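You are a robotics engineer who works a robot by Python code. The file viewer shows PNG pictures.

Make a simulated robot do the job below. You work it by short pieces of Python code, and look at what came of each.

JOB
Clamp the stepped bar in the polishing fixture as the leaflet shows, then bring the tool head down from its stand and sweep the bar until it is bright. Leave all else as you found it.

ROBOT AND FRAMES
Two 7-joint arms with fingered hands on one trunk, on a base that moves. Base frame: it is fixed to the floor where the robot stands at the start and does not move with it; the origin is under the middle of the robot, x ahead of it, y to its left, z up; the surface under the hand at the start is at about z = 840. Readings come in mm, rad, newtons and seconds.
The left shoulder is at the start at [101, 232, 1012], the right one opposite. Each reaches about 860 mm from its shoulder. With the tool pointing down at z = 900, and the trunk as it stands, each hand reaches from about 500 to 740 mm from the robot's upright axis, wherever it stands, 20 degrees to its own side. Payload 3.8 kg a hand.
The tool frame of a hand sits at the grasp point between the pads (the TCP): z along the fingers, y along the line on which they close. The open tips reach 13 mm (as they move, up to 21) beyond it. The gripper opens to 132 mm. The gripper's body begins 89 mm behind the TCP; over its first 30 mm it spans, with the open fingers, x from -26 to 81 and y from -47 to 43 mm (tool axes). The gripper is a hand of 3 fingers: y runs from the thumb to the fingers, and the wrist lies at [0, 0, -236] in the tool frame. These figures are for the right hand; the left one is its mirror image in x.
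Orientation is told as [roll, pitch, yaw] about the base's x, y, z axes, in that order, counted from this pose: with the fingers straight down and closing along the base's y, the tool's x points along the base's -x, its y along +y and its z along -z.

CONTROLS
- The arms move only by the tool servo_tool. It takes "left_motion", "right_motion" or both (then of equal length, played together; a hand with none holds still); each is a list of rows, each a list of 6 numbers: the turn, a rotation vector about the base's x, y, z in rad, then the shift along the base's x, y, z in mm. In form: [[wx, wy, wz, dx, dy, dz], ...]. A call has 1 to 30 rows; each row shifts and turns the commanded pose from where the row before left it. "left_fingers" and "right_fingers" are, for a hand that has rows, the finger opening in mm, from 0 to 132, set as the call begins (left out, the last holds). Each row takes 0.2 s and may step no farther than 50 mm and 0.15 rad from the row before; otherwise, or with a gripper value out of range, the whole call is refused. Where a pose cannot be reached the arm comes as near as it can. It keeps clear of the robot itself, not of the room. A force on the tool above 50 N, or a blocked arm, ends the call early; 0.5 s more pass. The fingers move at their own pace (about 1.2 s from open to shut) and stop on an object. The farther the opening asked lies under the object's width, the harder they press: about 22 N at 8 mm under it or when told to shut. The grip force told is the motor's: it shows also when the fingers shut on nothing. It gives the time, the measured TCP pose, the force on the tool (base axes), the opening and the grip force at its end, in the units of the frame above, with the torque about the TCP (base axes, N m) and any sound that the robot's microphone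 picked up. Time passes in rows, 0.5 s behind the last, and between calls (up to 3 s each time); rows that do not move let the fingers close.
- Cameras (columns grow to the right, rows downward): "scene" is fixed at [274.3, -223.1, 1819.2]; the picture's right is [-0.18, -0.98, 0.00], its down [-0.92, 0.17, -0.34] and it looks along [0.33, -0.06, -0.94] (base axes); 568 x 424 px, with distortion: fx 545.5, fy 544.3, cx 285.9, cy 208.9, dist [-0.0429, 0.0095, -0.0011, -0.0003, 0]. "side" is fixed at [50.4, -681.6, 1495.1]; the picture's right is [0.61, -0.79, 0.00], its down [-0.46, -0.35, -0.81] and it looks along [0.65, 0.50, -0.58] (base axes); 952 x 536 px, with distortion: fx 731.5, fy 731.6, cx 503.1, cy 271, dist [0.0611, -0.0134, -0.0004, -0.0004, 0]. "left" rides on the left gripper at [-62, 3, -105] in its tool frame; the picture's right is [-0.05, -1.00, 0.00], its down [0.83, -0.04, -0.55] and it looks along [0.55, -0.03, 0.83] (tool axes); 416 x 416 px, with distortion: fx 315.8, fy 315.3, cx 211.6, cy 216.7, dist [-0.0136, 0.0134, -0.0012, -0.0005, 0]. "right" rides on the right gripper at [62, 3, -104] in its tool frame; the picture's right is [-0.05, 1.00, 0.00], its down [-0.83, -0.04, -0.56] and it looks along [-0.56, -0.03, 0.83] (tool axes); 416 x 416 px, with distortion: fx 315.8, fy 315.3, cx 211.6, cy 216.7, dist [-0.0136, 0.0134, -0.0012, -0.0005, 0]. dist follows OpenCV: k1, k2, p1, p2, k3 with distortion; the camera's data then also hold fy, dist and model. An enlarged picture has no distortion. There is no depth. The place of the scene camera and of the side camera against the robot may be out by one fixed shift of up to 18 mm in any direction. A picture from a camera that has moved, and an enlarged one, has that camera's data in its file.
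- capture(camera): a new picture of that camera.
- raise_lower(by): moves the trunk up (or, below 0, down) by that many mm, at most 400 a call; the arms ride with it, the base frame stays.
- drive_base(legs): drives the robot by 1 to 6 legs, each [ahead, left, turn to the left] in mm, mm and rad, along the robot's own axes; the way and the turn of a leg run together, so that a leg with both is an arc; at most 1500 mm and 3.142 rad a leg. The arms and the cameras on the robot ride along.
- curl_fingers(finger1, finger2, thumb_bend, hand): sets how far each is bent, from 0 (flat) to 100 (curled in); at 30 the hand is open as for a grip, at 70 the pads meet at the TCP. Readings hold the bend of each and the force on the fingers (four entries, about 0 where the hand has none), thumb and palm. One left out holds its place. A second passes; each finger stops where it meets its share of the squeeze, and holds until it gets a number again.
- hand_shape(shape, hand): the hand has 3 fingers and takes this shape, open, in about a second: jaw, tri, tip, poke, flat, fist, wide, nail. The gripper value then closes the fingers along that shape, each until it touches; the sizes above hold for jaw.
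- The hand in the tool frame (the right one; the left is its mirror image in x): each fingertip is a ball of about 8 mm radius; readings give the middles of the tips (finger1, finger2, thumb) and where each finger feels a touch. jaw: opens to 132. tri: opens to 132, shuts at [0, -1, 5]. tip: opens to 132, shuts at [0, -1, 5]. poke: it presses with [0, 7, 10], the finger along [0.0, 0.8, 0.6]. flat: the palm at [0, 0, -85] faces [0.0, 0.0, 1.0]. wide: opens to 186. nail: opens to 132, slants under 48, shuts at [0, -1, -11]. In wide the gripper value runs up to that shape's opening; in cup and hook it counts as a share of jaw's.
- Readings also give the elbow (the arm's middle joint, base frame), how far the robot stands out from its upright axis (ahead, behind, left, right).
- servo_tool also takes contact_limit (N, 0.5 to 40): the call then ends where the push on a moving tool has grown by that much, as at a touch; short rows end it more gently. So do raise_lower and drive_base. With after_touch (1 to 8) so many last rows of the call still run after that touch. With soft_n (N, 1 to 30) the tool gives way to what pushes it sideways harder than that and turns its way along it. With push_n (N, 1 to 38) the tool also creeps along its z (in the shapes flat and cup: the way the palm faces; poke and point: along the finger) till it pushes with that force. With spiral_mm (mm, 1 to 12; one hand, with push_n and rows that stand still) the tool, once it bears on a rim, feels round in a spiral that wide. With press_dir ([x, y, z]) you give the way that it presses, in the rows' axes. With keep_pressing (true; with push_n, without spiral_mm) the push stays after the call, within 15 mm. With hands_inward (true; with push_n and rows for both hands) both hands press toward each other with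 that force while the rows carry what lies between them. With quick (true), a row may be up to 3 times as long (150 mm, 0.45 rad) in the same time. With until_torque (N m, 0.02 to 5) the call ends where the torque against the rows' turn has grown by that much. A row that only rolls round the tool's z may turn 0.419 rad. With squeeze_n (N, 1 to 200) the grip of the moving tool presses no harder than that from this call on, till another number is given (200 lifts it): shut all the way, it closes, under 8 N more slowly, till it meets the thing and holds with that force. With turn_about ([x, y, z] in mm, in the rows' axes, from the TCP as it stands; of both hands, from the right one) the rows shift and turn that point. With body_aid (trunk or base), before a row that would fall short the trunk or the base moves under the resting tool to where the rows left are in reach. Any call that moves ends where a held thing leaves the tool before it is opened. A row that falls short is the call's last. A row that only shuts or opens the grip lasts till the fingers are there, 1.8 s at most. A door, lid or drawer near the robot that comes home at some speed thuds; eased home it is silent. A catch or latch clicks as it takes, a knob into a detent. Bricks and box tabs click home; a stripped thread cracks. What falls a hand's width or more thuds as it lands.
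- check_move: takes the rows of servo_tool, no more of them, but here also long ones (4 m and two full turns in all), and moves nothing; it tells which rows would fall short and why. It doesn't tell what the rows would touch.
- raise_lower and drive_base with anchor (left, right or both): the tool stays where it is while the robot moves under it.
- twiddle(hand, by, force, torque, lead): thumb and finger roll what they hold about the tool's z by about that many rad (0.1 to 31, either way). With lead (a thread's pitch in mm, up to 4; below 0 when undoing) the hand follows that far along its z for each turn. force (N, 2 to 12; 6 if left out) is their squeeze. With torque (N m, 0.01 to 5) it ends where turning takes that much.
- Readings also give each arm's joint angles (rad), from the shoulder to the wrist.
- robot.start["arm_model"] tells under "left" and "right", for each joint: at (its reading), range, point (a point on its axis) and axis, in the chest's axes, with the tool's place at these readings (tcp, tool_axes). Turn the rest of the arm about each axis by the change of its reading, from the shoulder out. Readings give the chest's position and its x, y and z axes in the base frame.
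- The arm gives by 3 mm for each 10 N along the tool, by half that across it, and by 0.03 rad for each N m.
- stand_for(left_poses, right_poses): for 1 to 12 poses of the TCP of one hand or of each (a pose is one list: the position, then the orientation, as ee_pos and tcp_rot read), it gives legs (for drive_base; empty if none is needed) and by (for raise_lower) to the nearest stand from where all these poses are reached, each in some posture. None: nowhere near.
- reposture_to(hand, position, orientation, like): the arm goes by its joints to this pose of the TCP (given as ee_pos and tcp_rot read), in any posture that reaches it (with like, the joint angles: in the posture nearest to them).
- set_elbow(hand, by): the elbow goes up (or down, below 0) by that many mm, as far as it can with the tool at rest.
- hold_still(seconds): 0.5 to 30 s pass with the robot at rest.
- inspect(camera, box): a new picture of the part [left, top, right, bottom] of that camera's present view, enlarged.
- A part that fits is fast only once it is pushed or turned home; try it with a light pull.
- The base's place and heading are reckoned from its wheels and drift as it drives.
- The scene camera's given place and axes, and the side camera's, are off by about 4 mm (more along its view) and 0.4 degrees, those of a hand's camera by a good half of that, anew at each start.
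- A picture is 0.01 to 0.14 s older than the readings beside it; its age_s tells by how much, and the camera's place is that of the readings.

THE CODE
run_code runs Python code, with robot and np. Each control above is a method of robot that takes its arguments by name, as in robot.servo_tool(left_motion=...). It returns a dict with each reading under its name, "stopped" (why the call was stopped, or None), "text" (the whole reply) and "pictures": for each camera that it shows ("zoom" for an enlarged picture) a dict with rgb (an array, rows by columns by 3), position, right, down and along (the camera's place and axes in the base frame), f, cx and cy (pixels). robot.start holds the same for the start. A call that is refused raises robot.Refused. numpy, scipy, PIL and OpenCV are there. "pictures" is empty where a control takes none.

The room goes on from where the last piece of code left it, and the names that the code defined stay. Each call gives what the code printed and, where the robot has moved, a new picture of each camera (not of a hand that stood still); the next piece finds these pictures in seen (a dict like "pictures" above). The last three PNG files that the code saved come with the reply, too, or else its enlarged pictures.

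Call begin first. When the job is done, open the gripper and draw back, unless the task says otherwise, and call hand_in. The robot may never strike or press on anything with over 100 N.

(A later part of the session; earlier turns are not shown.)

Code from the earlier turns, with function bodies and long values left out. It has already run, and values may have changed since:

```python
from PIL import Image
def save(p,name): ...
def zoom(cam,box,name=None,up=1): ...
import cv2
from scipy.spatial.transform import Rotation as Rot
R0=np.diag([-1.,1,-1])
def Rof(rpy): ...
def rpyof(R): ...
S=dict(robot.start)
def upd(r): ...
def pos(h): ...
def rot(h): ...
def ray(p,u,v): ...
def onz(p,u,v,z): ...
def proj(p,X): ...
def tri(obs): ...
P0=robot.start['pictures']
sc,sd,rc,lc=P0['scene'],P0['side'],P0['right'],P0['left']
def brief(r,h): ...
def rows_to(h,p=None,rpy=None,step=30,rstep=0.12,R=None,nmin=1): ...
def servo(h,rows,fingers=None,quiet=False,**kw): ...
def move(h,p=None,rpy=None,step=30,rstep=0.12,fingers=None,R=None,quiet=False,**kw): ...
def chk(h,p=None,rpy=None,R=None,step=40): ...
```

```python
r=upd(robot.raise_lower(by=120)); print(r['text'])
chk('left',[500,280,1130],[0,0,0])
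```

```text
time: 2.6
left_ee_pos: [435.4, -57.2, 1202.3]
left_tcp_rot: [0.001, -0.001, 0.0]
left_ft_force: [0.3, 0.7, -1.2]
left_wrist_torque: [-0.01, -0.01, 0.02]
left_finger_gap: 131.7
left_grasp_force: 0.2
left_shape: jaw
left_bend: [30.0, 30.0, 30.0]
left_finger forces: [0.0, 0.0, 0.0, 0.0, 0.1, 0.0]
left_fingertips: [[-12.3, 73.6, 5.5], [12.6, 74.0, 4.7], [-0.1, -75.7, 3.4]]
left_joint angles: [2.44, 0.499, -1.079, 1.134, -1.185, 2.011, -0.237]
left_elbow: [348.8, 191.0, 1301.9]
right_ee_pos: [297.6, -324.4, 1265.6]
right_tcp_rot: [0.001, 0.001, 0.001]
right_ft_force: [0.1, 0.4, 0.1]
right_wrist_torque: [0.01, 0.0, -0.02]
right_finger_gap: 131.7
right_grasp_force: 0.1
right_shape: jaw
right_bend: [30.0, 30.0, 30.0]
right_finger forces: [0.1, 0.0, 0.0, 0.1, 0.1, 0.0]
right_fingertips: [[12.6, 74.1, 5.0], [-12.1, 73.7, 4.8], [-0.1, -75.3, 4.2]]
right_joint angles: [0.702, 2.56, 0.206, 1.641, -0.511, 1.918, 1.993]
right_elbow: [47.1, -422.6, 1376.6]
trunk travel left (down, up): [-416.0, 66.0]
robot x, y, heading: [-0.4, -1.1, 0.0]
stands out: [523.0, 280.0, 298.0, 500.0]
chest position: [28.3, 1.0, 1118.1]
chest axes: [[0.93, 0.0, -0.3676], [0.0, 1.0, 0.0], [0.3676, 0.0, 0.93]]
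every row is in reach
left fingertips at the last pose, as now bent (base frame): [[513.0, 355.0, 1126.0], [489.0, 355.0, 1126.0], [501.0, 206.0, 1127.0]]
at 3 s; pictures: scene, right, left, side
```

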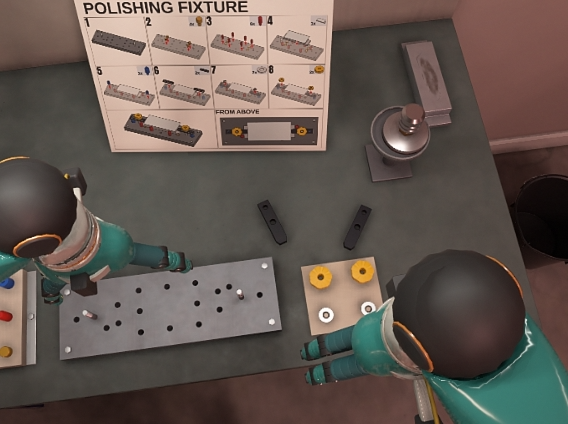

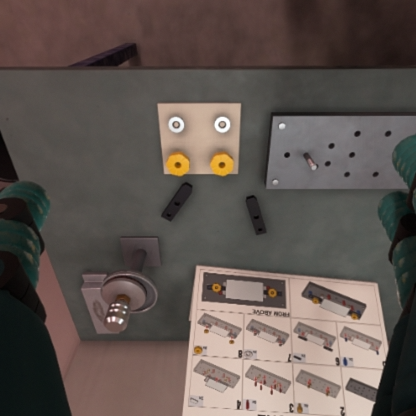

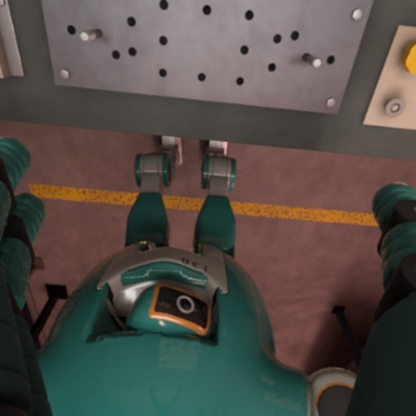

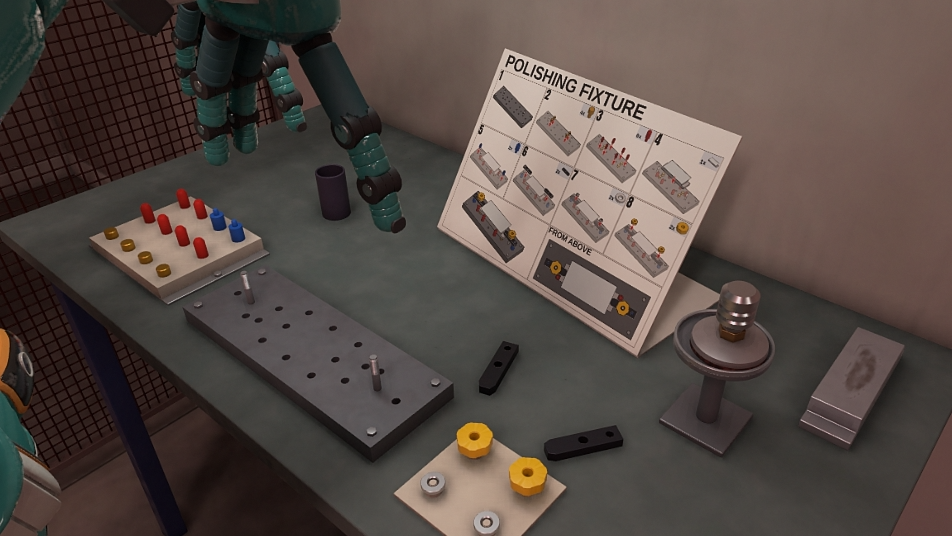

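```python
P1=dict(seen)
Z={}
Z['side_rack']=zoom('side',[80,175,290,310],'a.png',1.3)
Z['side_plate']=zoom('side',[170,260,470,465],'b.png',1.3)
Z['scene_plate']=zoom('scene',[50,230,300,380],'c.png',2)
```

```text
at 3 s; pictures: a.png, b.png, c.png
```

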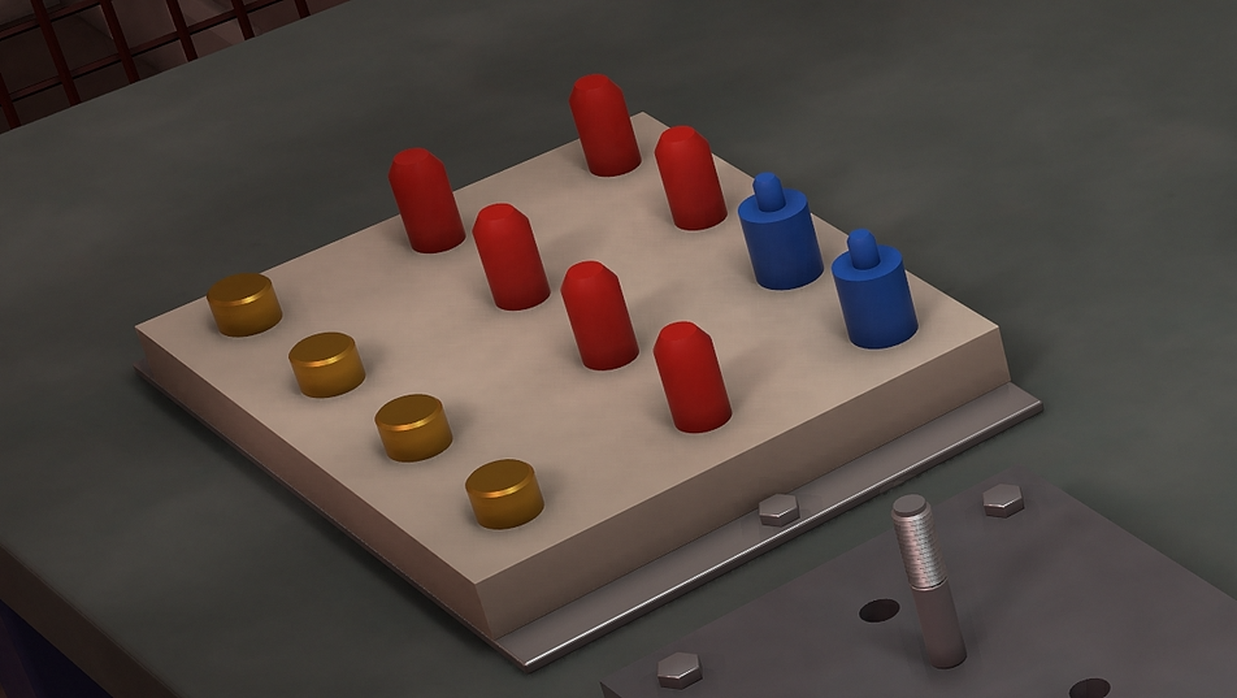

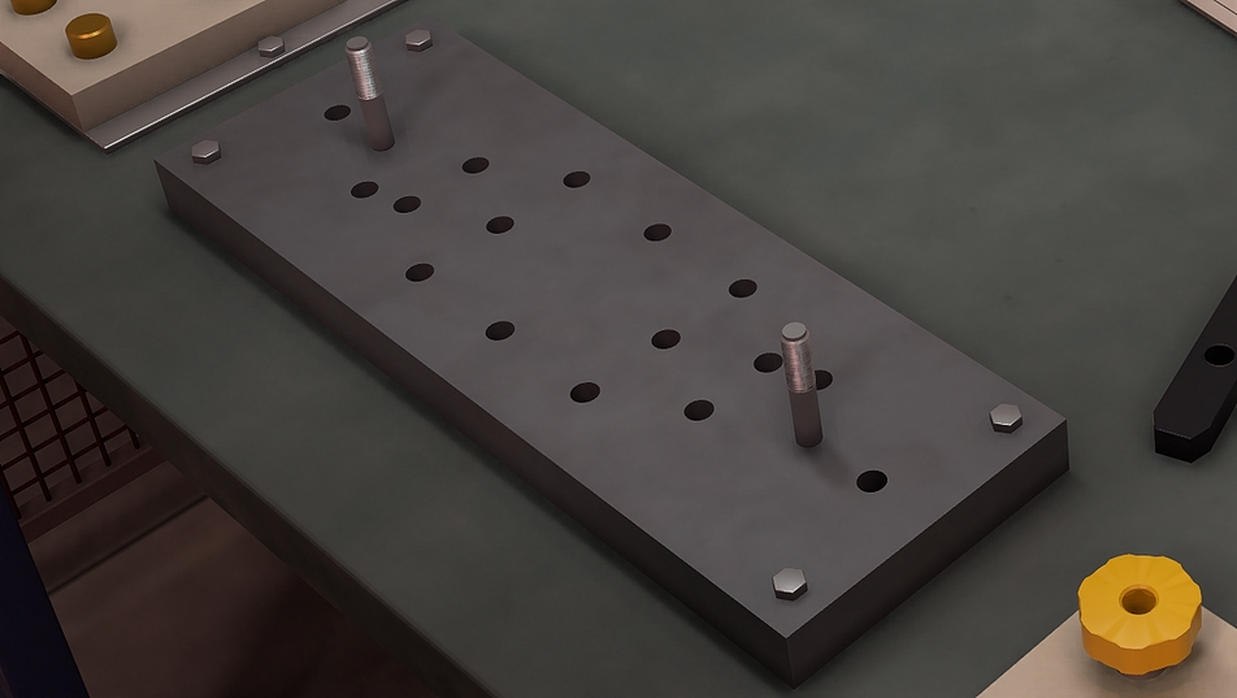

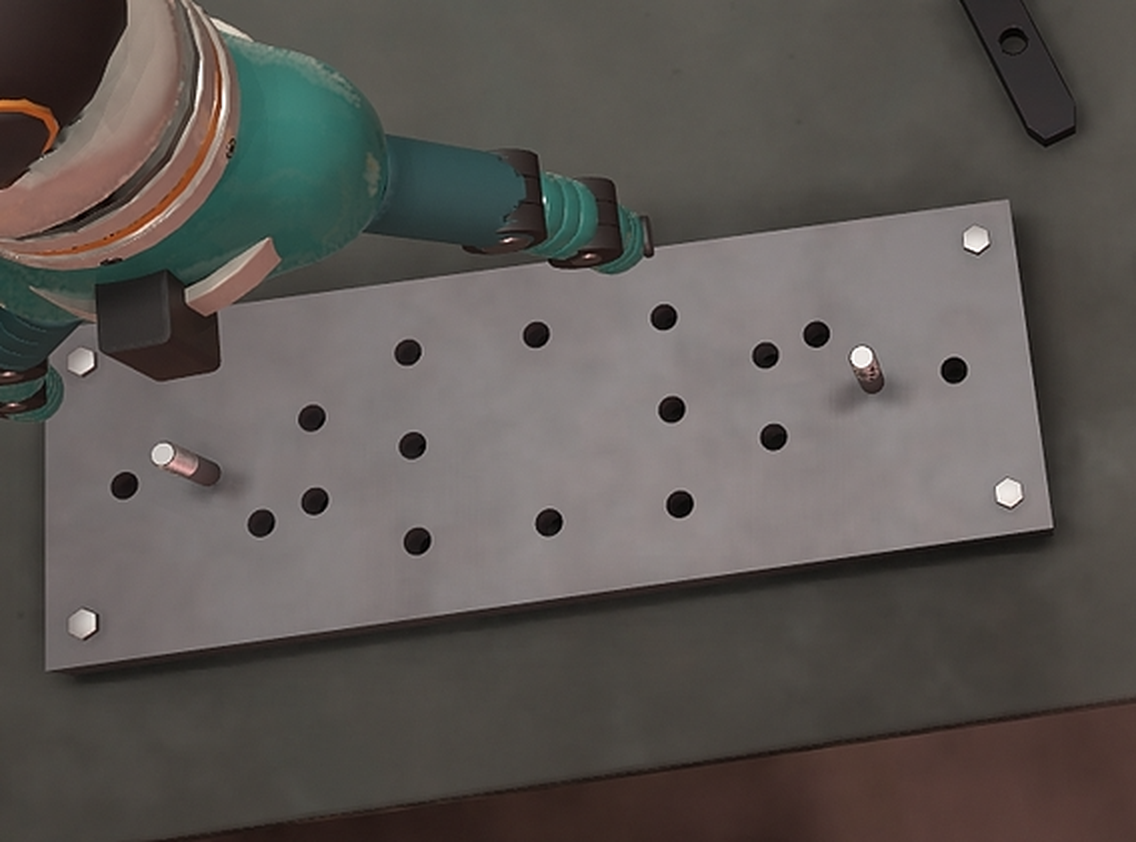

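```python
hp=dict(BL=(124,485),RL=(261,523),GLN=(315,501),GLF=(311,418),RFL=(407,352),RNL=(417,541),S1=(412,445),S2=(536,334),S3=(549,523),RFR=(663,317),RNR=(679,504),S4=(671,409),GRF=(765,355),GRN=(773,437),RR=(816,334),BR=(954,370))
hs=dict(BL=(337,112),RL=(364,189),GLN=(407,204),GLF=(475,165),RFL=(576,179),RNL=(420,272),S1=(500,225),S2=(657,232),S3=(500,330),RFR=(742,288),RNR=(585,392),S4=(666,339),GRF=(768,362),GRN=(699,410),RR=(819,379),BR=(872,481))
H0={}
for k in hp:
    X,e=tri([(Z['scene_plate'],(hp[k][0]+.5)/2-.5,(hp[k][1]+.5)/2-.5),(Z['side_plate'],(hs[k][0]+.5)/1.3-.5,(hs[k][1]+.5)/1.3-.5)])
    H0[k]=X; print(k,X,e)
r=move('left',[560,-30,1030],[0,0,0])
print(S['left_joint angles'],S['left_elbow'])
```

```text
BL [475.24 107.58 876.  ] [2.06 2.06]
RL [451.28  57.49 875.53] [2.13 2.13]
GLN [455.86  36.73 875.27] [2.07 2.07]
GLF [487.9   35.71 875.07] [2.01 2.01]
RFL [506.73  -2.95 874.87] [2.03 2.03]
RNL [433.82   0.16 874.65] [2.09 2.09]
S1 [470.41  -1.31 874.35] [2.11 2.11]
S2 [504.49 -52.9  874.57] [2.13 2.13]
S3 [431.28 -49.72 874.61] [2.08 2.08]
RFR [ 502.22 -102.34  873.92] [2.08 2.08]
RNR [429.33 -98.96 873.52] [2.17 2.17]
S4 [ 465.95 -100.68  873.46] [2.11 2.11]
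GRF [ 480.08 -139.35  873.52] [2.09 2.09]
GRN [ 448.04 -137.8   873.18] [2.11 2.11]
RR [ 484.86 -160.2   873.4 ] [1.82 1.82]
BR [ 460.8  -210.54  872.67] [2.18 2.18]
[left] t=4.7 pos=[ 560.4  -28.8 1030.4] rot=[0.1 0.1 0. ] F=[-0.6, 0.0, 0.3] T=[0.0, -0.02, 0.01] gap=131.7 gf=0.1 | left joints allow a turn about the tool's z of: [2.443, -3.665]
[2.232, 0.496, -1.407, 1.016, -1.272, 1.676, -0.559] [380.9, 205.1, 1230.7]
at 5 s; pictures: scene, left, side
```

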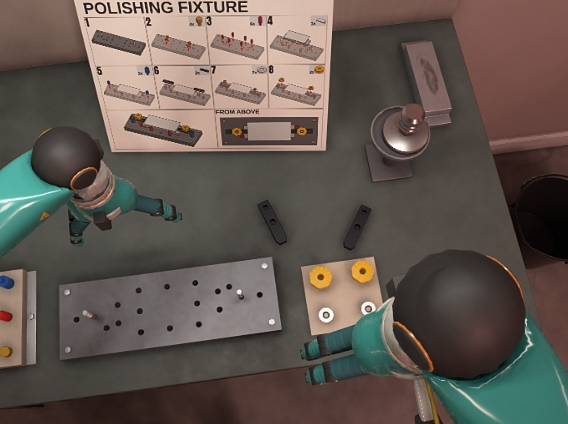

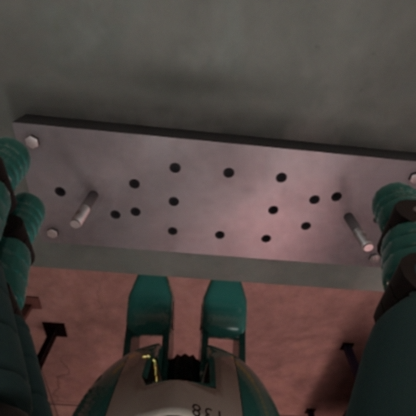

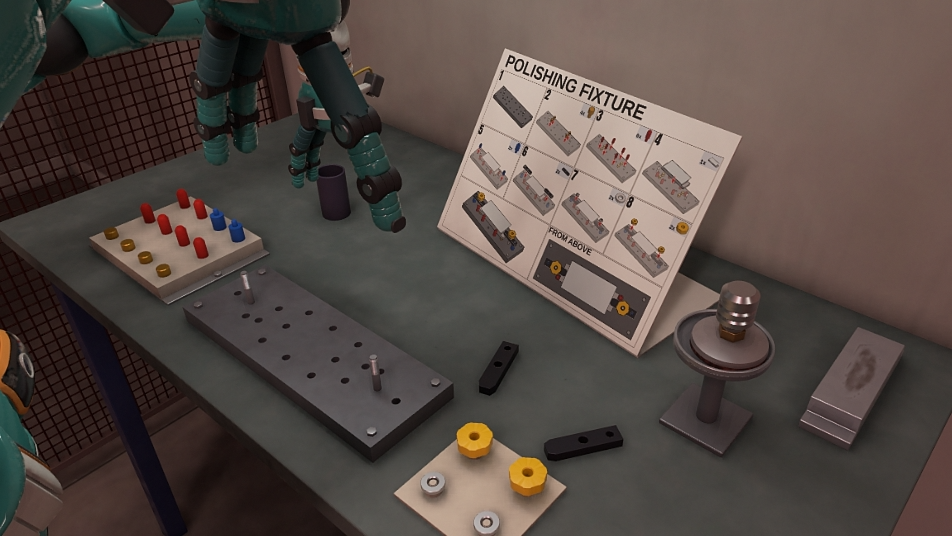

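```python
def cap(c):
    r=robot.capture(camera=c); return r['pictures'][c]
def dark_blobs(p,minA=12,maxA=6000,ratio=0.62):
    g=cv2.cvtColor(np.asarray(p['rgb']).astype(np.uint8),cv2.COLOR_RGB2GRAY).astype(np.float32)
    bg=cv2.medianBlur(cv2.morphologyEx(g.astype(np.uint8),cv2.MORPH_CLOSE,cv2.getStructuringElement(cv2.MORPH_ELLIPSE,(41,41))),5).astype(np.float32)
    m=(g<ratio*bg).astype(np.uint8)
    n,lab,st,cen=cv2.connectedComponentsWithStats(m)
    out=[]
    up=4
    for i in range(1,n):
        x,y,w,h,a=st[i]
        if not(minA<a<maxA) or x<3 or y<3 or x+w>g.shape[1]-3 or y+h>g.shape[0]-3: continue
        x0,y0,x1,y1=x-3,y-3,x+w+3,y+h+3
        sub=g[y0:y1,x0:x1]
        mk=(lab[y0:y1,x0:x1]==i).astype(np.uint8)
        ring=(cv2.dilate(mk,np.ones((7,7)))>0)&(cv2.dilate(mk,np.ones((3,3)))==0)
        if ring.sum()<5: continue
        hi=np.median(sub[ring]); er=cv2.erode(mk,np.ones((3,3)))>0
        lo=np.median(sub[er]) if er.any() else sub[mk>0].min()
        big=cv2.resize(sub,None,fx=up,fy=up,interpolation=cv2.INTER_CUBIC)
        cs,_=cv2.findContours((big<(hi+lo)/2).astype(np.uint8),cv2.RETR_EXTERNAL,cv2.CHAIN_APPROX_NONE)
        if not cs: continue
        c=max(cs,key=cv2.contourArea)
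        if len(c)<10: continue
        (cx,cy),(a1,a2),ang=cv2.fitEllipse(c)
        q=c[:,0,:]-[cx,cy]; t=np.radians(ang); q=q@np.array([[np.cos(t),-np.sin(t)],[np.sin(t),np.cos(t)]])
        e=np.std(np.hypot(q[:,0]/(a1/2),q[:,1]/(a2/2)))
        if e>0.045 or min(a1,a2)/max(a1,a2)<0.35: continue
        out.append((x0+(cx+.5)/up-.5,y0+(cy+.5)/up-.5,(a1+1)/up,(a2+1)/up,e))
    return np.array(out)
views=[]
def addview(h,lst=None):
    p=cap(h); v=dict(p=p,pos=pos(h),rot=rot(h),h=h,j=np.array(S[h+'_joint angles']))
    (views if lst is None else lst).append(v); return v
v=addview('left')
p=v['p']; print(repr(p['position'].tolist()),p['right'].tolist(),p['down'].tolist(),p['along'].tolist())
b=dark_blobs(p); print(b)
print(proj(p,np.array(list(H0.values()))))
```

```text
[623.8, -24.9, 1135.9] [0.054, -0.9985, -0.0015] [-0.8299, -0.0457, 0.556] [-0.5553, -0.0288, -0.8312]
[[174.59 167.41   9.58  10.83   0.02]
 [228.27 172.28   9.45  10.61   0.02]
 [280.89 177.08   8.95  10.64   0.02]
 [133.95 183.37   8.76  10.52   0.02]
 [ 59.82 191.26   8.    10.98   0.02]
 [336.24 196.15   7.94  10.56   0.02]
 [314.08 199.2    7.89  10.34   0.02]
 [173.27 201.02   8.52   9.8    0.02]
 [272.79 209.56   7.55   9.65   0.02]
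 [135.   211.25   7.9    9.78   0.02]
 [114.98 214.15   7.5    9.82   0.02]
 [305.52 225.49   7.02   9.49   0.02]
 [172.12 230.61   7.16   8.96   0.02]
 [219.37 234.47   7.13   8.93   0.02]
 [265.63 238.1    6.69   9.11   0.02]]
[[ 61.88 187.48]
 [118.69 211.22]
 [139.63 208.13]
 [138.26 178.69]
 [180.33 161.78]
 [177.37 227.73]
 [178.69 196.63]
 [235.93 166.76]
 [225.96 231.87]
 [289.67 171.49]
 [272.97 234.82]
 [280.79 204.95]
 [323.49 194.3 ]
 [313.95 221.54]
 [346.34 190.91]
 [388.55 213.99]]
at 5 s; pictures: none, as the robot has not moved
```

```python
def vpose(tx,ty,yaw,h,d):
    y=np.radians(yaw); return [tx+d*np.cos(y),ty+d*np.sin(y),865+h],[0,0,y]
for tx,ty,yaw,h,d in [(465,-100,-40,110,60),(465,-50,-80,130,70),(465,20,-80,100,50),(465,0,-30,100,50),(465,0,20,100,55),(465,-90,10,100,55),(465,-80,50,120,70),(465,-60,90,140,80),(465,20,90,100,50),(465,-20,130,130,70)]:
    p_,r_=vpose(tx,ty,yaw,h,d)
    c=robot.check_move(left_motion=rows_to('left',p_,r_))
    if 'every row' not in c['text']: print('skip',yaw,c['text']); continue
    move('left',p_,r_)
    v=addview('left'); print(len(dark_blobs(v['p'])),S['left_joint angles'])
```

```text
[left] t=6.2 pos=[ 511.7 -139.2  973.8] rot=[  0.1  -0.1 -40.2] F=[-0.3, 0.5, 0.6] T=[0.0, 0.0, 0.0] gap=131.7 gf=0.1 | left joints allow a turn about the tool's z of: [1.92, -4.189]
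16 [2.203, 0.22, -1.381, 0.929, -1.344, 1.604, -1.093]
[left] t=7.8 pos=[ 477.6 -118.4  997.1] rot=[ -0.2   0.1 -80. ] F=[-0.1, -0.4, 0.1] T=[-0.01, 0.0, -0.03] gap=131.7 gf=0.1 | left joints allow a turn about the tool's z of: [1.396, -5.236]
14 [2.194, 0.349, -1.326, 1.199, -1.335, 1.63, -1.635]
[left] t=9.1 pos=[472.6 -30.2 964.2] rot=[ -0.1   0.  -79.7] F=[-0.1, 0.0, 0.5] T=[0.03, -0.02, 0.0] gap=131.7 gf=0.1 | left joints allow a turn about the tool's z of: [1.396, -5.236]
9 [2.075, 0.62, -1.337, 1.553, -1.377, 1.574, -1.578]
[left] t=11.0 pos=[510.  -23.3 964.7] rot=[ -0.3   0.2 -30. ] F=[0.4, -0.7, 0.5] T=[-0.02, -0.02, -0.03] gap=131.7 gf=0.1 | left joints allow a turn about the tool's z of: [2.094, -4.363]
13 [2.105, 0.606, -1.405, 1.408, -1.342, 1.545, -0.843]
[left] t=13.1 pos=[515.4  19.  964.8] rot=[ 0.4 -0.2 20.1] F=[0.8, 0.3, 0.0] T=[0.01, 0.01, 0.01] gap=131.7 gf=0.0 | left joints allow a turn about the tool's z of: [2.967, -3.491]
14 [2.152, 0.724, -1.503, 1.485, -1.283, 1.491, -0.021]
[left] t=14.4 pos=[517.  -81.  965.6] rot=[ 0.2 -0.1 10. ] F=[-0.8, 0.5, -0.2] T=[0.01, -0.01, 0.01] gap=131.7 gf=0.2 | left joints allow a turn about the tool's z of: [2.793, -3.316]
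12 [2.187, 0.417, -1.468, 1.171, -1.285, 1.531, -0.192]
[left] t=16.2 pos=[512.1 -26.8 984. ] rot=[-0.4  0.1 49.7] F=[0.0, -0.1, 0.3] T=[-0.01, 0.0, -0.01] gap=131.7 gf=0.1 | left joints allow a turn about the tool's z of: [3.491, -2.967]
16 [2.213, 0.614, -1.501, 1.382, -1.236, 1.501, 0.515]
[left] t=17.9 pos=[ 464.4   20.2 1006. ] rot=[ 0.2 -0.1 90.3] F=[0.0, -0.2, -0.1] T=[0.01, 0.03, 0.03] gap=131.7 gf=0.1 | left joints allow a turn about the tool's z of: [4.363, -2.269]
16 [2.288, 0.808, -1.543, 1.676, -1.164, 1.466, 1.316]
[left] t=18.9 pos=[464.4  70.9 964.7] rot=[-0.2  0.1 89.6] F=[0.6, -0.5, 0.1] T=[0.02, -0.02, 0.0] gap=131.7 gf=0.1 | left joints allow a turn about the tool's z of: [4.363, -2.269]
16 [2.213, 0.937, -1.597, 1.812, -1.239, 1.382, 1.279]
[left] t=20.6 pos=[422.1  32.2 994.3] rot=[ -0.1  -0.3 130.1] F=[0.1, -0.2, 1.8] T=[0.02, 0.04, -0.01] gap=131.7 gf=0.1 | left joints allow a turn about the tool's z of: [5.236, -1.396]
15 [2.389, 0.878, -1.642, 1.878, -1.115, 1.354, 2.107]
at 21 s; pictures: scene, left, side
```

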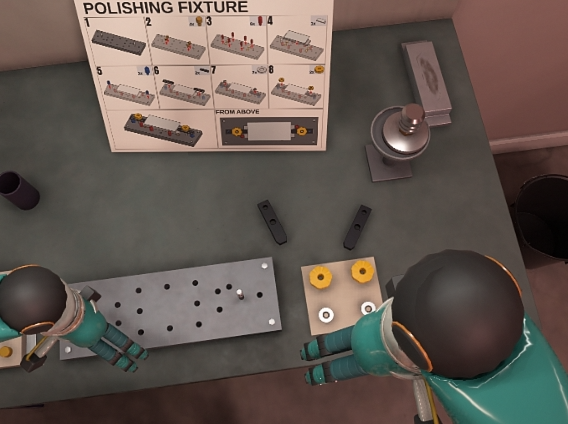

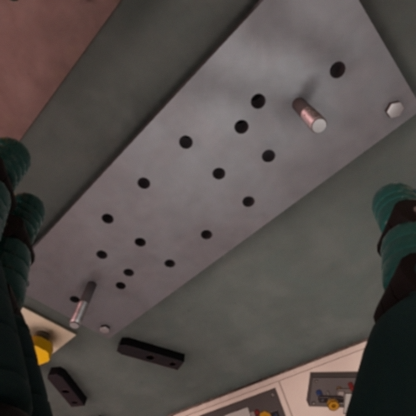

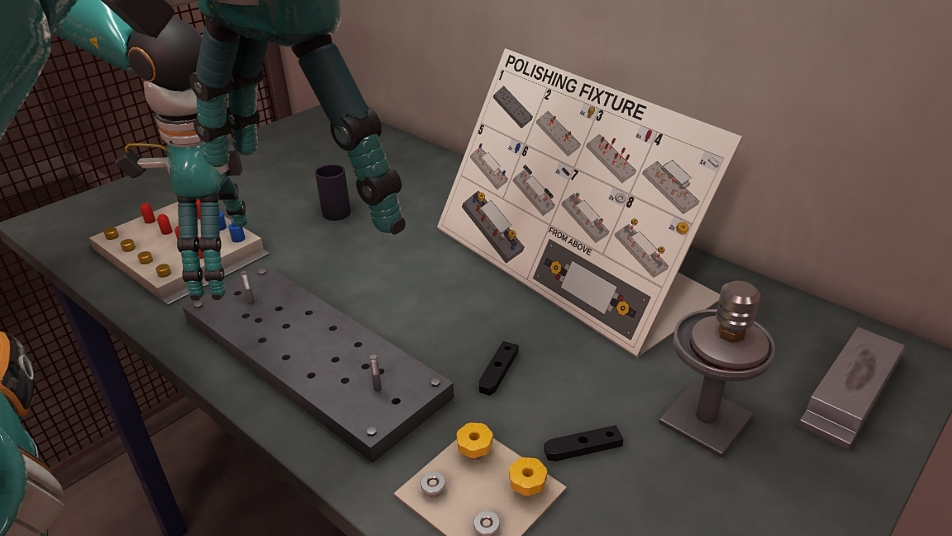

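```python
from scipy.optimize import least_squares
names=list(H0)
def orth(p):
    M=np.array([p['right'],p['down'],p['along']],float).T
    U,_,Vt=np.linalg.svd(M); return U@Vt
def corr(p,c):
    M=orth(p); q=dict(p)
    q['position']=np.array(p['position'],float)+M@c[3:6]
    M2=M@Rot.from_rotvec(c[:3]).as_matrix()
    q['right'],q['down'],q['along']=M2.T
    return q
def match(v,H,c,tol):
    b=v.setdefault('b',dark_blobs(v['p']))
    if len(b)==0: return []
    pr=proj(corr(v['p'],c),H)
    # global shift search
    best=None
    for i in range(len(pr)):
        for j in range(len(b)):
            s=b[j,:2]-pr[i]
            if np.linalg.norm(s)>tol: continue
            D=np.linalg.norm(pr[:,None]+s-b[None,:,:2],axis=2)
            sc_=np.sum(np.maximum(0,1-D.min(1)/8))
            if best is None or sc_>best[0]: best=(sc_,s,D)
    if best is None: return []
    D=best[2]
    return [(i,b[D[i].argmin(),:2]) for i in range(len(pr)) if D[i].min()<7]
Hh=np.array([H0[k] for k in names])+[0,0,-8]
cL=np.zeros(6)
for it in range(3):
    M_=[match(v,Hh,cL,30 if it==0 else 8) for v in views]
    def res(x):
        c=x[:6];H=np.c_[x[7:].reshape(-1,2),np.full(16,x[6])]
        o=[]
        for v,m in zip(views,M_):
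            if not m: continue
            pr=proj(corr(v['p'],c),H)
            o+= [pr[i]-uv for i,uv in m]
        return np.r_[np.ravel(o),c[:3]/0.01*0.5,c[3:]/4*0.5]
    s=least_squares(res,np.r_[cL,Hh[0,2],Hh[:,:2].ravel()],loss='soft_l1')
    cL=s.x[:6];Hh=np.c_[s.x[7:].reshape(-1,2),np.full(16,s.x[6])]
    print([len(m) for m in M_],np.sqrt(np.mean(res(s.x)**2)),cL[:3]*57.3,cL[3:],s.x[6])
for v,m in zip(views,M_):
    pr=proj(corr(v['p'],cL),Hh); e=np.array([pr[i]-uv for i,uv in m]); print(np.round(v['rot'][2]*57.3),e.mean(0),e.std(0), (v['p']['position']-v['pos'])@Rof(v['rot']))
for k,h in zip(names,Hh): print(k,h)
```

```text
[15, 16, 14, 9, 13, 14, 12, 15, 14, 14, 14] 0.8932306175872667 [0.26 0.19 0.18] [  1.18  18.84 -25.21] 898.2037989318559
[15, 16, 14, 9, 13, 14, 12, 15, 14, 15, 15] 0.9000143147254043 [0.28 0.17 0.16] [  1.25  16.15 -21.12] 893.218073757254
[15, 16, 14, 9, 13, 14, 12, 15, 14, 15, 15] 0.9000135008481288 [0.28 0.17 0.16] [  1.25  16.15 -21.12] 893.2169345590438
0.0 [0.01 0.54] [0.35 0.16] [ -63.29    4.01 -105.56]
-40.0 [ 0.74 -0.44] [0.28 0.25] [ -62.12    3.92 -106.27]
-80.0 [-0.77 -0.72] [0.05 0.34] [ -59.72    2.06 -104.13]
-80.0 [0.25 0.6 ] [0.16 0.12] [ -61.24    4.11 -104.4 ]
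-30.0 [-1.    0.46] [0.32 0.2 ] [ -60.85    2.37 -104.4 ]
20.0 [1.46 0.03] [0.4  0.24] [ -61.41    5.3  -103.68]
10.0 [-0.49  0.4 ] [0.21 0.11] [ -62.33    3.13 -104.73]
50.0 [-0.32 -1.43] [0.12 0.42] [ -60.96    3.84 -105.55]
90.0 [0.01 0.72] [0.08 0.12] [ -63.33    3.89 -103.56]
90.0 [0.33 0.91] [0.13 0.25] [ -63.07    2.61 -105.13]
130.0 [ 0.03 -2.35] [0.24 0.18] [ -62.27    4.1  -105.99]
BL [465.97 112.31 893.22]
RL [441.78  61.64 893.22]
GLN [446.29  40.9  893.22]
GLF [478.18  39.34 893.22]
RFL [496.81   0.29 893.22]
RNL [423.95   3.87 893.22]
S1 [460.37   2.07 893.22]
S2 [494.34 -49.66 893.22]
S3 [421.45 -46.06 893.22]
RFR [491.75 -99.54 893.22]
RNR [418.95 -95.99 893.22]
S4 [455.32 -97.68 893.22]
GRF [ 469.35 -136.45  893.22]
GRN [ 437.32 -134.55  893.22]
RR [ 473.82 -157.05  893.22]
BR [ 449.83 -207.54  893.22]
at 21 s; pictures: none, as the robot has not moved
```

```python
def fk(h,r):
    m=robot.start['arm_model'][h]; q=np.array(r[h+'_joint angles'])-np.array(m['at'])
    T=np.eye(4)
    for a,pt,dq in zip(m['axis'],m['point'],q):
        a=np.array(a);a/=np.linalg.norm(a);Rj=Rot.from_rotvec(a*dq).as_matrix();Tj=np.eye(4);Tj[:3,:3]=Rj;Tj[:3,3]=np.array(pt)-Rj@np.array(pt);T=T@Tj
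    p=T[:3,:3]@np.array(m['tcp'])+T[:3,3]
    return np.array(r['chest position'])+np.array(r['chest axes']).T@p
def campose(p,H,c=None):
    v=dict(p=p); m=match(v,H,cL,12)
    f=lambda c: np.ravel(proj(corr(p,c),H[[i for i,_ in m]])-np.array([uv for _,uv in m]))
    s=least_squares(f,cL); q=corr(p,s.x); return q,np.sqrt(np.mean(s.fun**2))
for i in range(8):
    if i<3: r=upd(robot.hold_still(seconds=0.5))
    else: r=servo('left',[[0,0,0,0,0,0]] if i<5 else [[0,0,0,5,0,0]],quiet=True)
    p=cap('left'); q,e=campose(p,Hh)
    print(r['left_ee_pos'],r['left_tcp_rot'],fk('left',r),p['position'],q['position'],round(e,2),r['robot x, y, heading'],r['chest position'])
```

```text
[422.3, 32.4, 994.2] [-0.001, -0.005, 2.27] [421.07  31.91 996.69] [ 379.4   77.1 1100.4] [ 381.17   77.26 1126.83] 0.07 [-0.4, -1.1, 0.0] [28.0, -0.4, 1116.4]
[422.2, 32.4, 994.2] [-0.001, -0.005, 2.27] [421.11  31.91 996.74] [ 379.4   77.1 1100.4] [ 381.16   77.4  1126.71] 0.08 [-0.4, -1.1, 0.0] [28.0, -0.4, 1116.4]
[422.2, 32.4, 994.2] [-0.001, -0.005, 2.27] [421.01  31.91 996.74] [ 379.4   77.1 1100.4] [ 381.1    77.38 1126.73] 0.08 [-0.4, -1.1, 0.0] [27.9, -0.4, 1116.4]
[422.2, 32.4, 994.2] [-0.001, -0.005, 2.27] [421.01  31.91 996.74] [ 379.4   77.1 1100.4] [ 381.07   77.36 1126.76] 0.08 [-0.4, -1.1, 0.0] [27.9, -0.4, 1116.4]
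[422.2, 32.5, 994.2] [-0.001, -0.005, 2.27] [421.01  31.91 996.74] [ 379.4   77.1 1100.4] [ 381.07   77.36 1126.78] 0.08 [-0.4, -1.1, 0.0] [27.9, -0.4, 1116.4]
[425.9, 32.7, 995.3] [0.001, -0.005, 2.27] [424.92  31.89 996.33] [ 383.4   78.2 1101.1] [ 385.32   77.66 1126.8 ] 0.07 [-0.4, -1.1, 0.0] [28.0, -0.4, 1116.4]
[431.2, 32.2, 995.7] [-0.001, -0.006, 2.27] [429.84  32.79 996.08] [ 387.3   78.8 1099.8] [ 389.86   78.37 1126.62] 0.07 [-0.4, -1.1, 0.0] [28.1, -0.4, 1116.4]
[436.1, 32.5, 995.1] [-0.001, -0.005, 2.27] [435.21  32.51 996.05] [ 392.9   78.8 1100.3] [ 395.39   78.28 1126.87] 0.08 [-0.4, -1.1, 0.0] [28.0, -0.4, 1116.4]
at 24 s; pictures: scene, left, side
```

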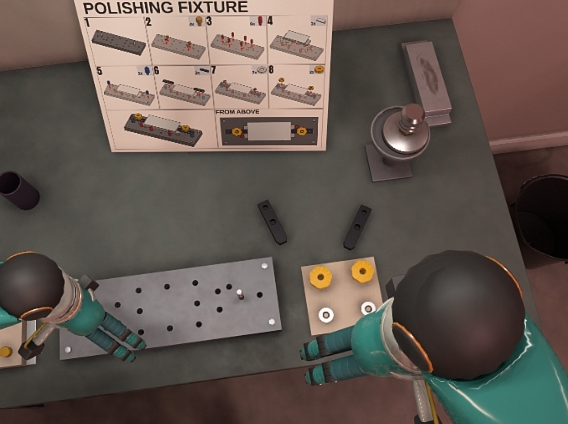

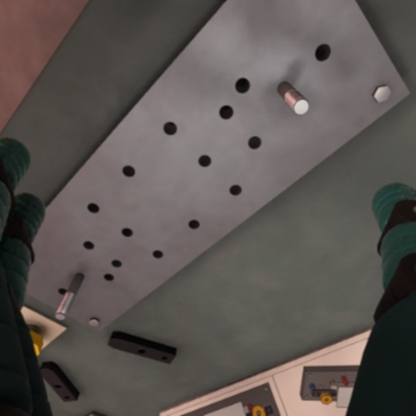

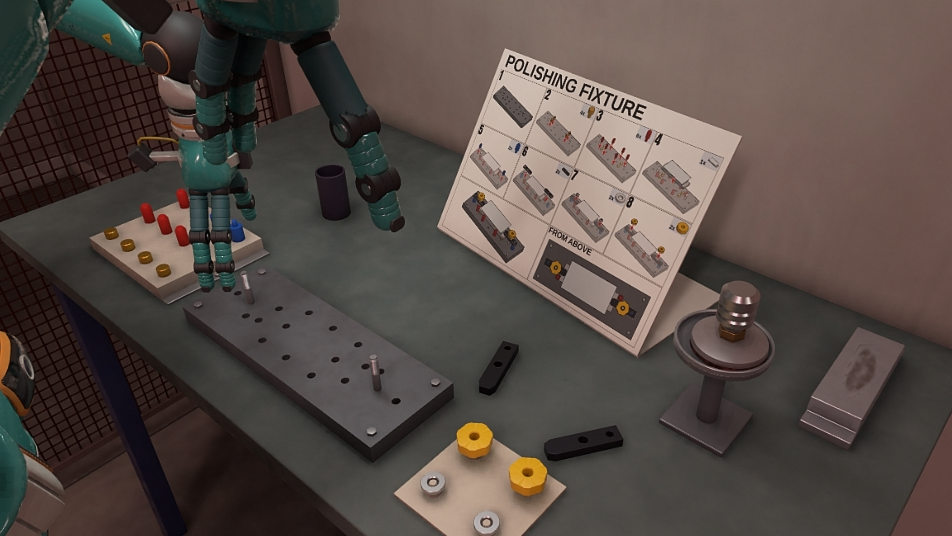

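```python
def bundle(views,H,c0,dz0=True):
    M_=[match(v,H,c0,12) for v in views]
    n=len(views)
    def res(x):
        c=x[:6];Hx=np.c_[x[7:39].reshape(-1,2),np.full(16,x[6])];e=x[39:].reshape(n,6)
        o=[]
        for v,m,ei in zip(views,M_,e):
            pr=proj(corr(corr(v['p'],c),ei),Hx)
            o+= [(pr[i]-uv)/0.12 for i,uv in m]
        return np.r_[np.ravel(o),c[:3]/0.005,c[3:]/2.0,(e[:,:3]/0.003).ravel(),(e[:,3:]/0.6).ravel()]
    s=least_squares(res,np.r_[c0,H[0,2],H[:,:2].ravel(),np.zeros(6*n)],x_scale='jac')
    x=s.x
    print('rms',np.sqrt(np.mean(s.fun[:-12*n//2-6]**2))*0.12,'c',x[:3]*57.3,x[3:6],'z',x[6]); e=x[39:].reshape(n,6); print(np.c_[e[:,:3]*57.3,e[:,3:]])
    return x[:6],np.c_[x[7:39].reshape(-1,2),np.full(16,x[6])]
c0=cL.copy(); c0[3:]+=np.array([0,-0.556,0.831])*26.3; Hh[:,2]-=26.3
cL,Hh=bundle(views,Hh,c0)
HW=dict(zip(names,Hh))
PC=Hh.mean(0); U=HW['BR']-HW['BL']; U/=np.linalg.norm(U); V=np.cross([0,0,1],U)
print(PC,U,V,np.degrees(np.arctan2(V[1],V[0])))
for k in names: print(k,HW[k],round((HW[k]-PC)@U,2),round((HW[k]-PC)@V,2))
move('left',[470,100,1000],[0,0,np.radians(90)])
for sh in ['tri','tip','nail','jaw']:
    r=upd(robot.hand_shape(shape=sh,hand='left'))
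    for g in [30,16]:
        r=servo('left',[[0]*6],fingers=g,quiet=True); print(sh,g,r['left_finger_gap'],r['left_fingertips'],r['left_bend'])
    Z[sh]=cap('left'); Z[sh+'s']=zoom('side',[130,130,330,280])
im=np.concatenate([Z[s]['rgb'] for s in ['tri','tip','nail','jaw']],1); Image.fromarray(im).save('a.png')
im=np.concatenate([Z[s+'s']['rgb'][:,250:700] for s in ['tri','tip','nail','jaw']],1); Image.fromarray(im).save('b.png')
```

```text
rms 0.0494677948744744 c [0.02 0.04 0.08] [ 1.84  0.18 -0.03] z 866.6518644453542
[[-0.06 -0.04  0.11  0.32 -0.02  0.47]
 [-0.05  0.07 -0.01  0.49 -0.65  0.32]
 [ 0.06 -0.04 -0.03 -0.52 -0.14 -0.73]
 [-0.07 -0.04  0.07  0.13  0.81  0.22]
 [-0.05 -0.08  0.06 -0.72  0.4   0.31]
 [ 0.01  0.01 -0.1   0.9   0.34 -0.94]
 [-0.02 -0.06  0.02  0.08  0.4  -0.29]
 [ 0.05  0.05  0.01 -0.49 -0.82 -0.63]
 [-0.01  0.05 -0.01  0.03  0.6  -0.42]
 [ 0.07  0.11 -0.05 -0.29  0.82  0.66]
 [ 0.08 -0.01 -0.04  0.22 -1.71  1.02]]
[457.86 -47.68 866.65] [-0.05 -1.    0.  ] [ 1.   -0.05  0.  ] -2.813884300832081
BL [465.72 112.76 866.65] -160.62 -0.02
RL [441.64  62.22 866.65] -108.96 -21.6
GLN [446.19  41.39 866.65] -88.39 -16.03
GLF [478.22  39.82 866.65] -88.39 16.04
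RFL [496.96   0.68 866.65] -50.21 36.67
RNL [423.73   4.31 866.65] -50.25 -36.64
S1 [460.34   2.49 866.65] -50.23 0.01
S2 [494.48 -49.47 866.65] -0.0 36.66
S3 [421.26 -45.85 866.65] -0.03 -36.64
RFR [492.02 -99.62 866.65] 50.21 36.67
RNR [418.8  -95.95 866.65] 50.13 -36.65
S4 [455.43 -97.8  866.65] 50.19 0.03
GRF [ 469.54 -136.71  866.65] 88.35 16.04
GRN [ 437.45 -135.18  866.65] 88.4 -16.09
RR [ 474.06 -157.65  866.65] 109.05 21.58
BR [ 449.95 -208.24  866.65] 160.76 -0.02
[left] t=26.1 pos=[470.2 100.3 996. ] rot=[ 0.1  0.1 90.1] F=[0.9, 0.2, 0.9] T=[-0.02, -0.01, 0.0] gap=131.7 gf=0.1 | left joints allow a turn about the tool's z of: [4.189, -2.269]
tri 30 29.3 [[-12.1, 22.5, 4.8], [11.9, 21.9, 5.3], [-0.1, -22.9, 4.1]] [62.0, 62.0, 61.0]
tri 16 15.9 [[-12.6, 15.4, 4.2], [12.3, 15.1, 4.4], [0.7, -14.0, 2.8]] [66.0, 66.0, 66.0]
tip 30 29.8 [[-12.2, 23.2, 5.5], [12.2, 23.1, 5.2], [-0.1, -24.0, 4.7]] [61.0, 61.0, 61.0]
tip 16 16.0 [[-11.9, 15.5, 5.5], [11.8, 15.4, 4.5], [-0.4, -16.1, 2.8]] [66.0, 66.0, 65.0]
nail 30 31.0 [[-12.0, 23.7, -10.6], [12.8, 22.3, -11.4], [0.3, -25.1, -12.2]] [66.0, 66.0, 49.0]
nail 16 16.4 [[-11.8, 14.6, -10.0], [11.6, 15.0, -12.0], [-0.4, -18.2, -13.1]] [71.0, 71.0, 54.0]
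jaw 30 29.1 [[-11.8, 21.4, 5.0], [12.3, 21.6, 5.4], [0.0, -22.7, 4.7]] [62.0, 62.0, 61.0]
jaw 16 15.1 [[-12.1, 10.9, 2.5], [11.7, 10.5, 3.2], [0.0, -11.6, 0.7]] [69.0, 69.0, 66.0]
at 45 s; pictures: scene, left, side, a.png, b.png
```

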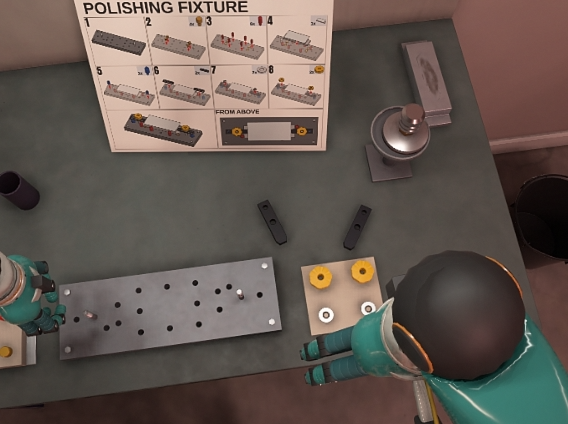

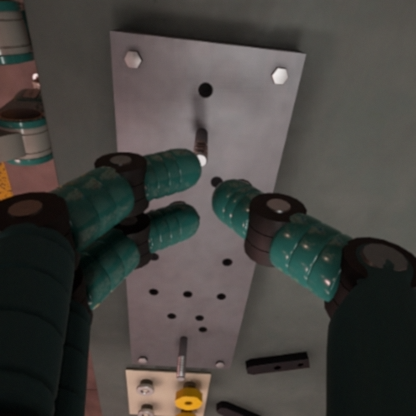

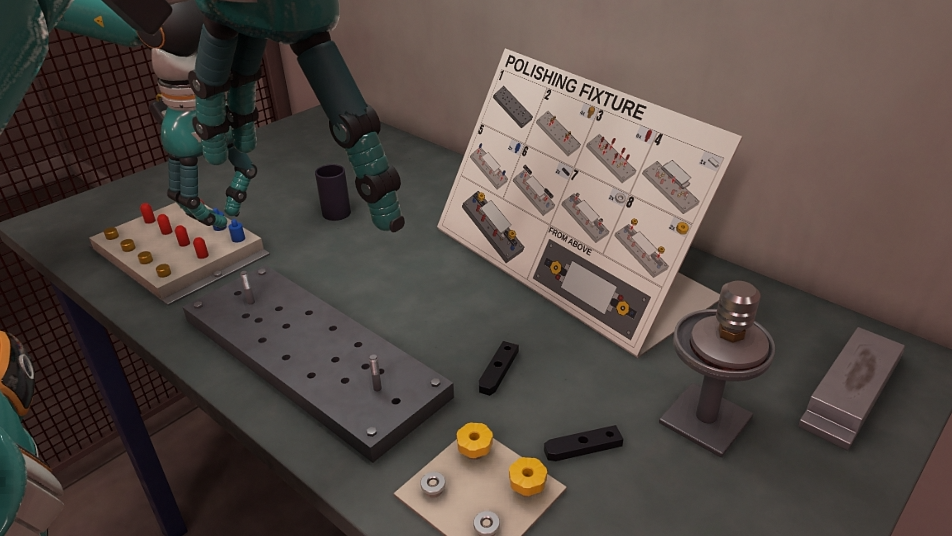

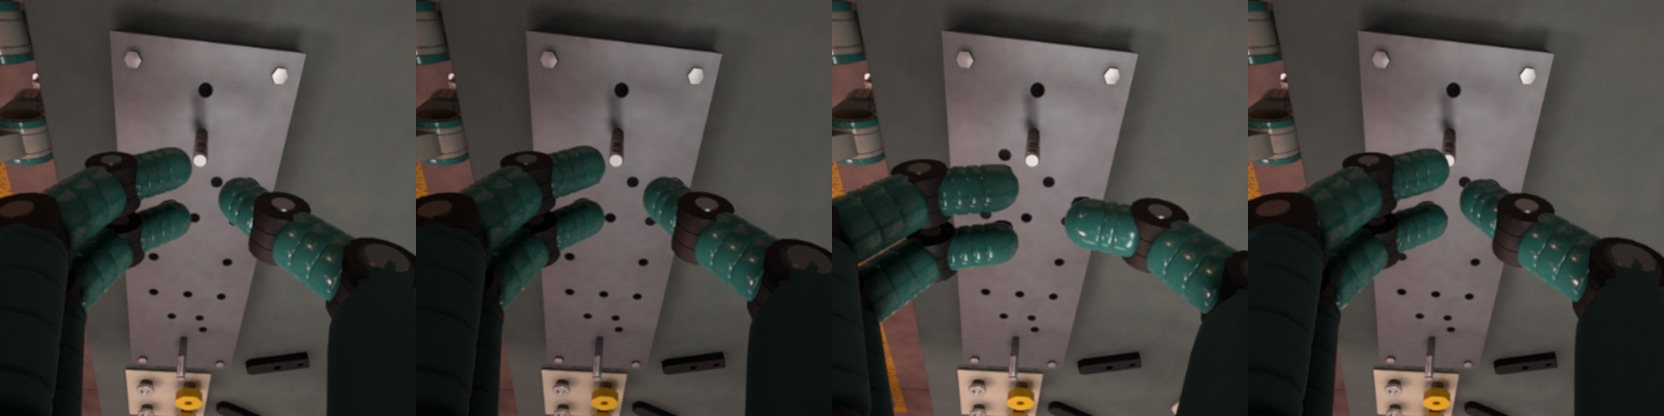

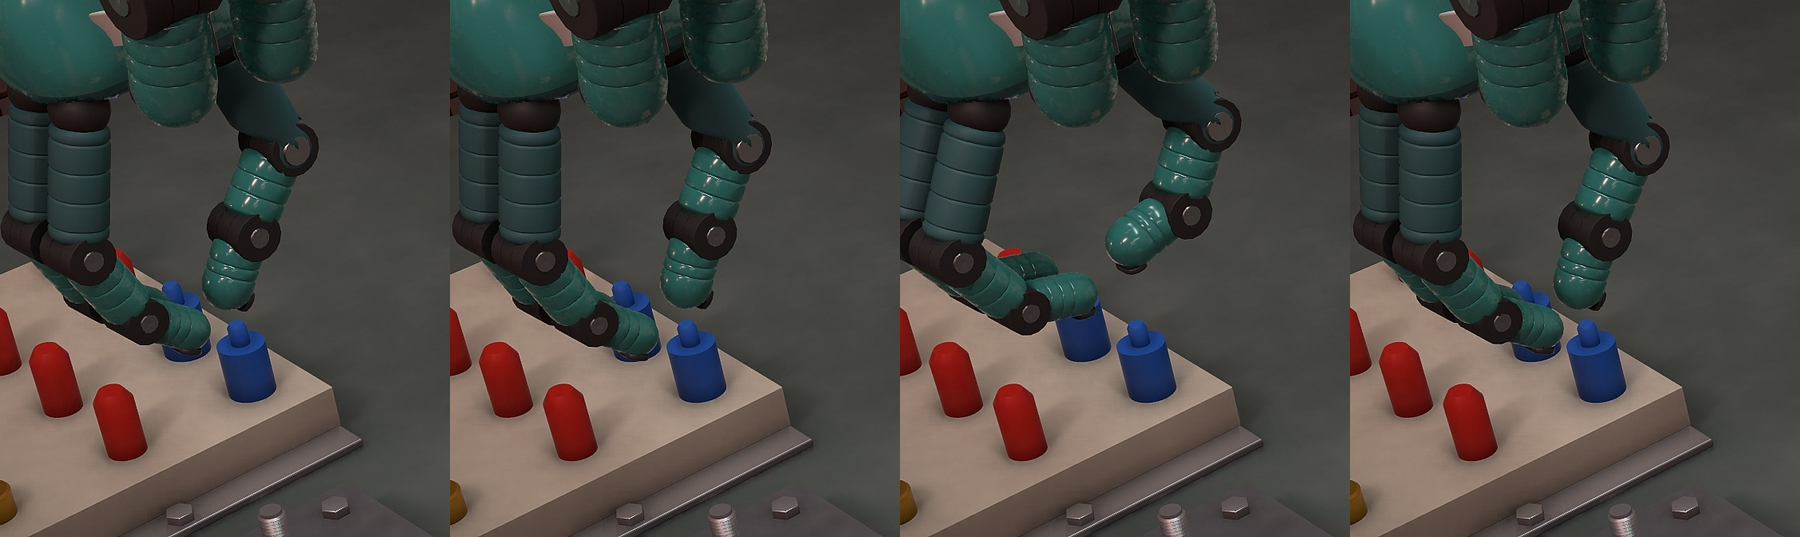

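```python
# camera in tool frame (mean over views)
def cam_in_tool(views,c):
    Ps=[];Rs=[]
    for v in views:
        q=corr(v['p'],c);R=Rof(v['rot']);Ps.append(R.T@(q['position']-v['pos']));Rs.append(R.T@orth(q))
    return np.mean(Ps,0),Rot.from_matrix(np.array(Rs)).mean().as_matrix()
CT={'left':cam_in_tool(views,cL)}; print(CT)
CC={'left':cL}
def toolcam(p,h):
    q=dict(p);q['position']=CT[h][0];q['right'],q['down'],q['along']=CT[h][1].T;return q
def onplane(p,u,v,ax,val):
    o,d=ray(p,u,v);return o+d*(val-o[ax])/d[ax]
q=toolcam(Z['tip'],'left')
for n,uv,x in [('fd',(112,160),-22),('fp',(12,208),-23),('td',(286,205),-10),('tp',(384,255),-11),('ftip',(172,165),-12),('ttip',(245,195),0)]: print(n,onplane(q,*uv,0,x))
print(proj(q,np.array([[-11.9, 15.5, 5.5], [11.8, 15.4, 4.5], [-0.4, -16.1, 2.8]])))
print(S['left_ee_pos'])
rv=[]
for p_,yaw in [([470,230,1010],90),([480,350,1010],90),([560,290,1010],0),([480,220,1010],-60)]:
    move('left',p_,[0,0,np.radians(yaw)],fingers=120); addview('left',rv)
im=np.concatenate([v['p']['rgb'] for v in rv],1); Image.fromarray(im).save('a.png')
```

```text
{'left': (array([ -61.84,    1.73, -104.97]), array([[-0.05,  0.83,  0.55],
       [-1.  , -0.04, -0.03],
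       [-0.  , -0.55,  0.83]]))}
fd [-22.    29.47 -16.67]
fp [-23.    43.34 -46.54]
td [-10.   -25.02 -18.53]
tp [-11.   -45.44 -43.14]
ftip [-12.    13.74   3.51]
ttip [  0.   -14.96   4.53]
[[167.88 162.83]
 [169.31 216.45]
 [248.4  196.43]]
[469.2, 100.8, 998.7]
[left] t=46.5 pos=[ 471.  229. 1009.] rot=[-0.1  0.1 90.1] F=[-0.7, 0.3, 0.5] T=[-0.05, 0.02, 0.01] gap=118.9 gf=0.1 | left joints allow a turn about the tool's z of: [4.014, -2.094]
[left] t=48.0 pos=[ 479.   349.9 1011.4] rot=[ 0.2  0.3 89.8] F=[-0.1, 0.2, 1.0] T=[0.01, -0.01, 0.0] gap=119.2 gf=0.0 | left joints allow a turn about the tool's z of: [3.665, -2.443]
[left] t=51.2 pos=[ 560.7  290.5 1011.1] rot=[ 0.1 -0.1 -0.1] F=[-0.5, -0.7, -0.8] T=[0.02, -0.01, 0.04] gap=119.2 gf=0.0 | left joints allow a turn about the tool's z of: [2.094, -4.014]
[left] t=53.5 pos=[ 478.6  221.4 1010.2] rot=[ -0.2  -0.1 -60.1] F=[-0.6, 0.1, 1.0] T=[-0.05, 0.04, 0.02] gap=119.2 gf=0.1 | left joints allow a turn about the tool's z of: [1.396, -4.712]
at 53 s; pictures: scene, left, side, a.png
```

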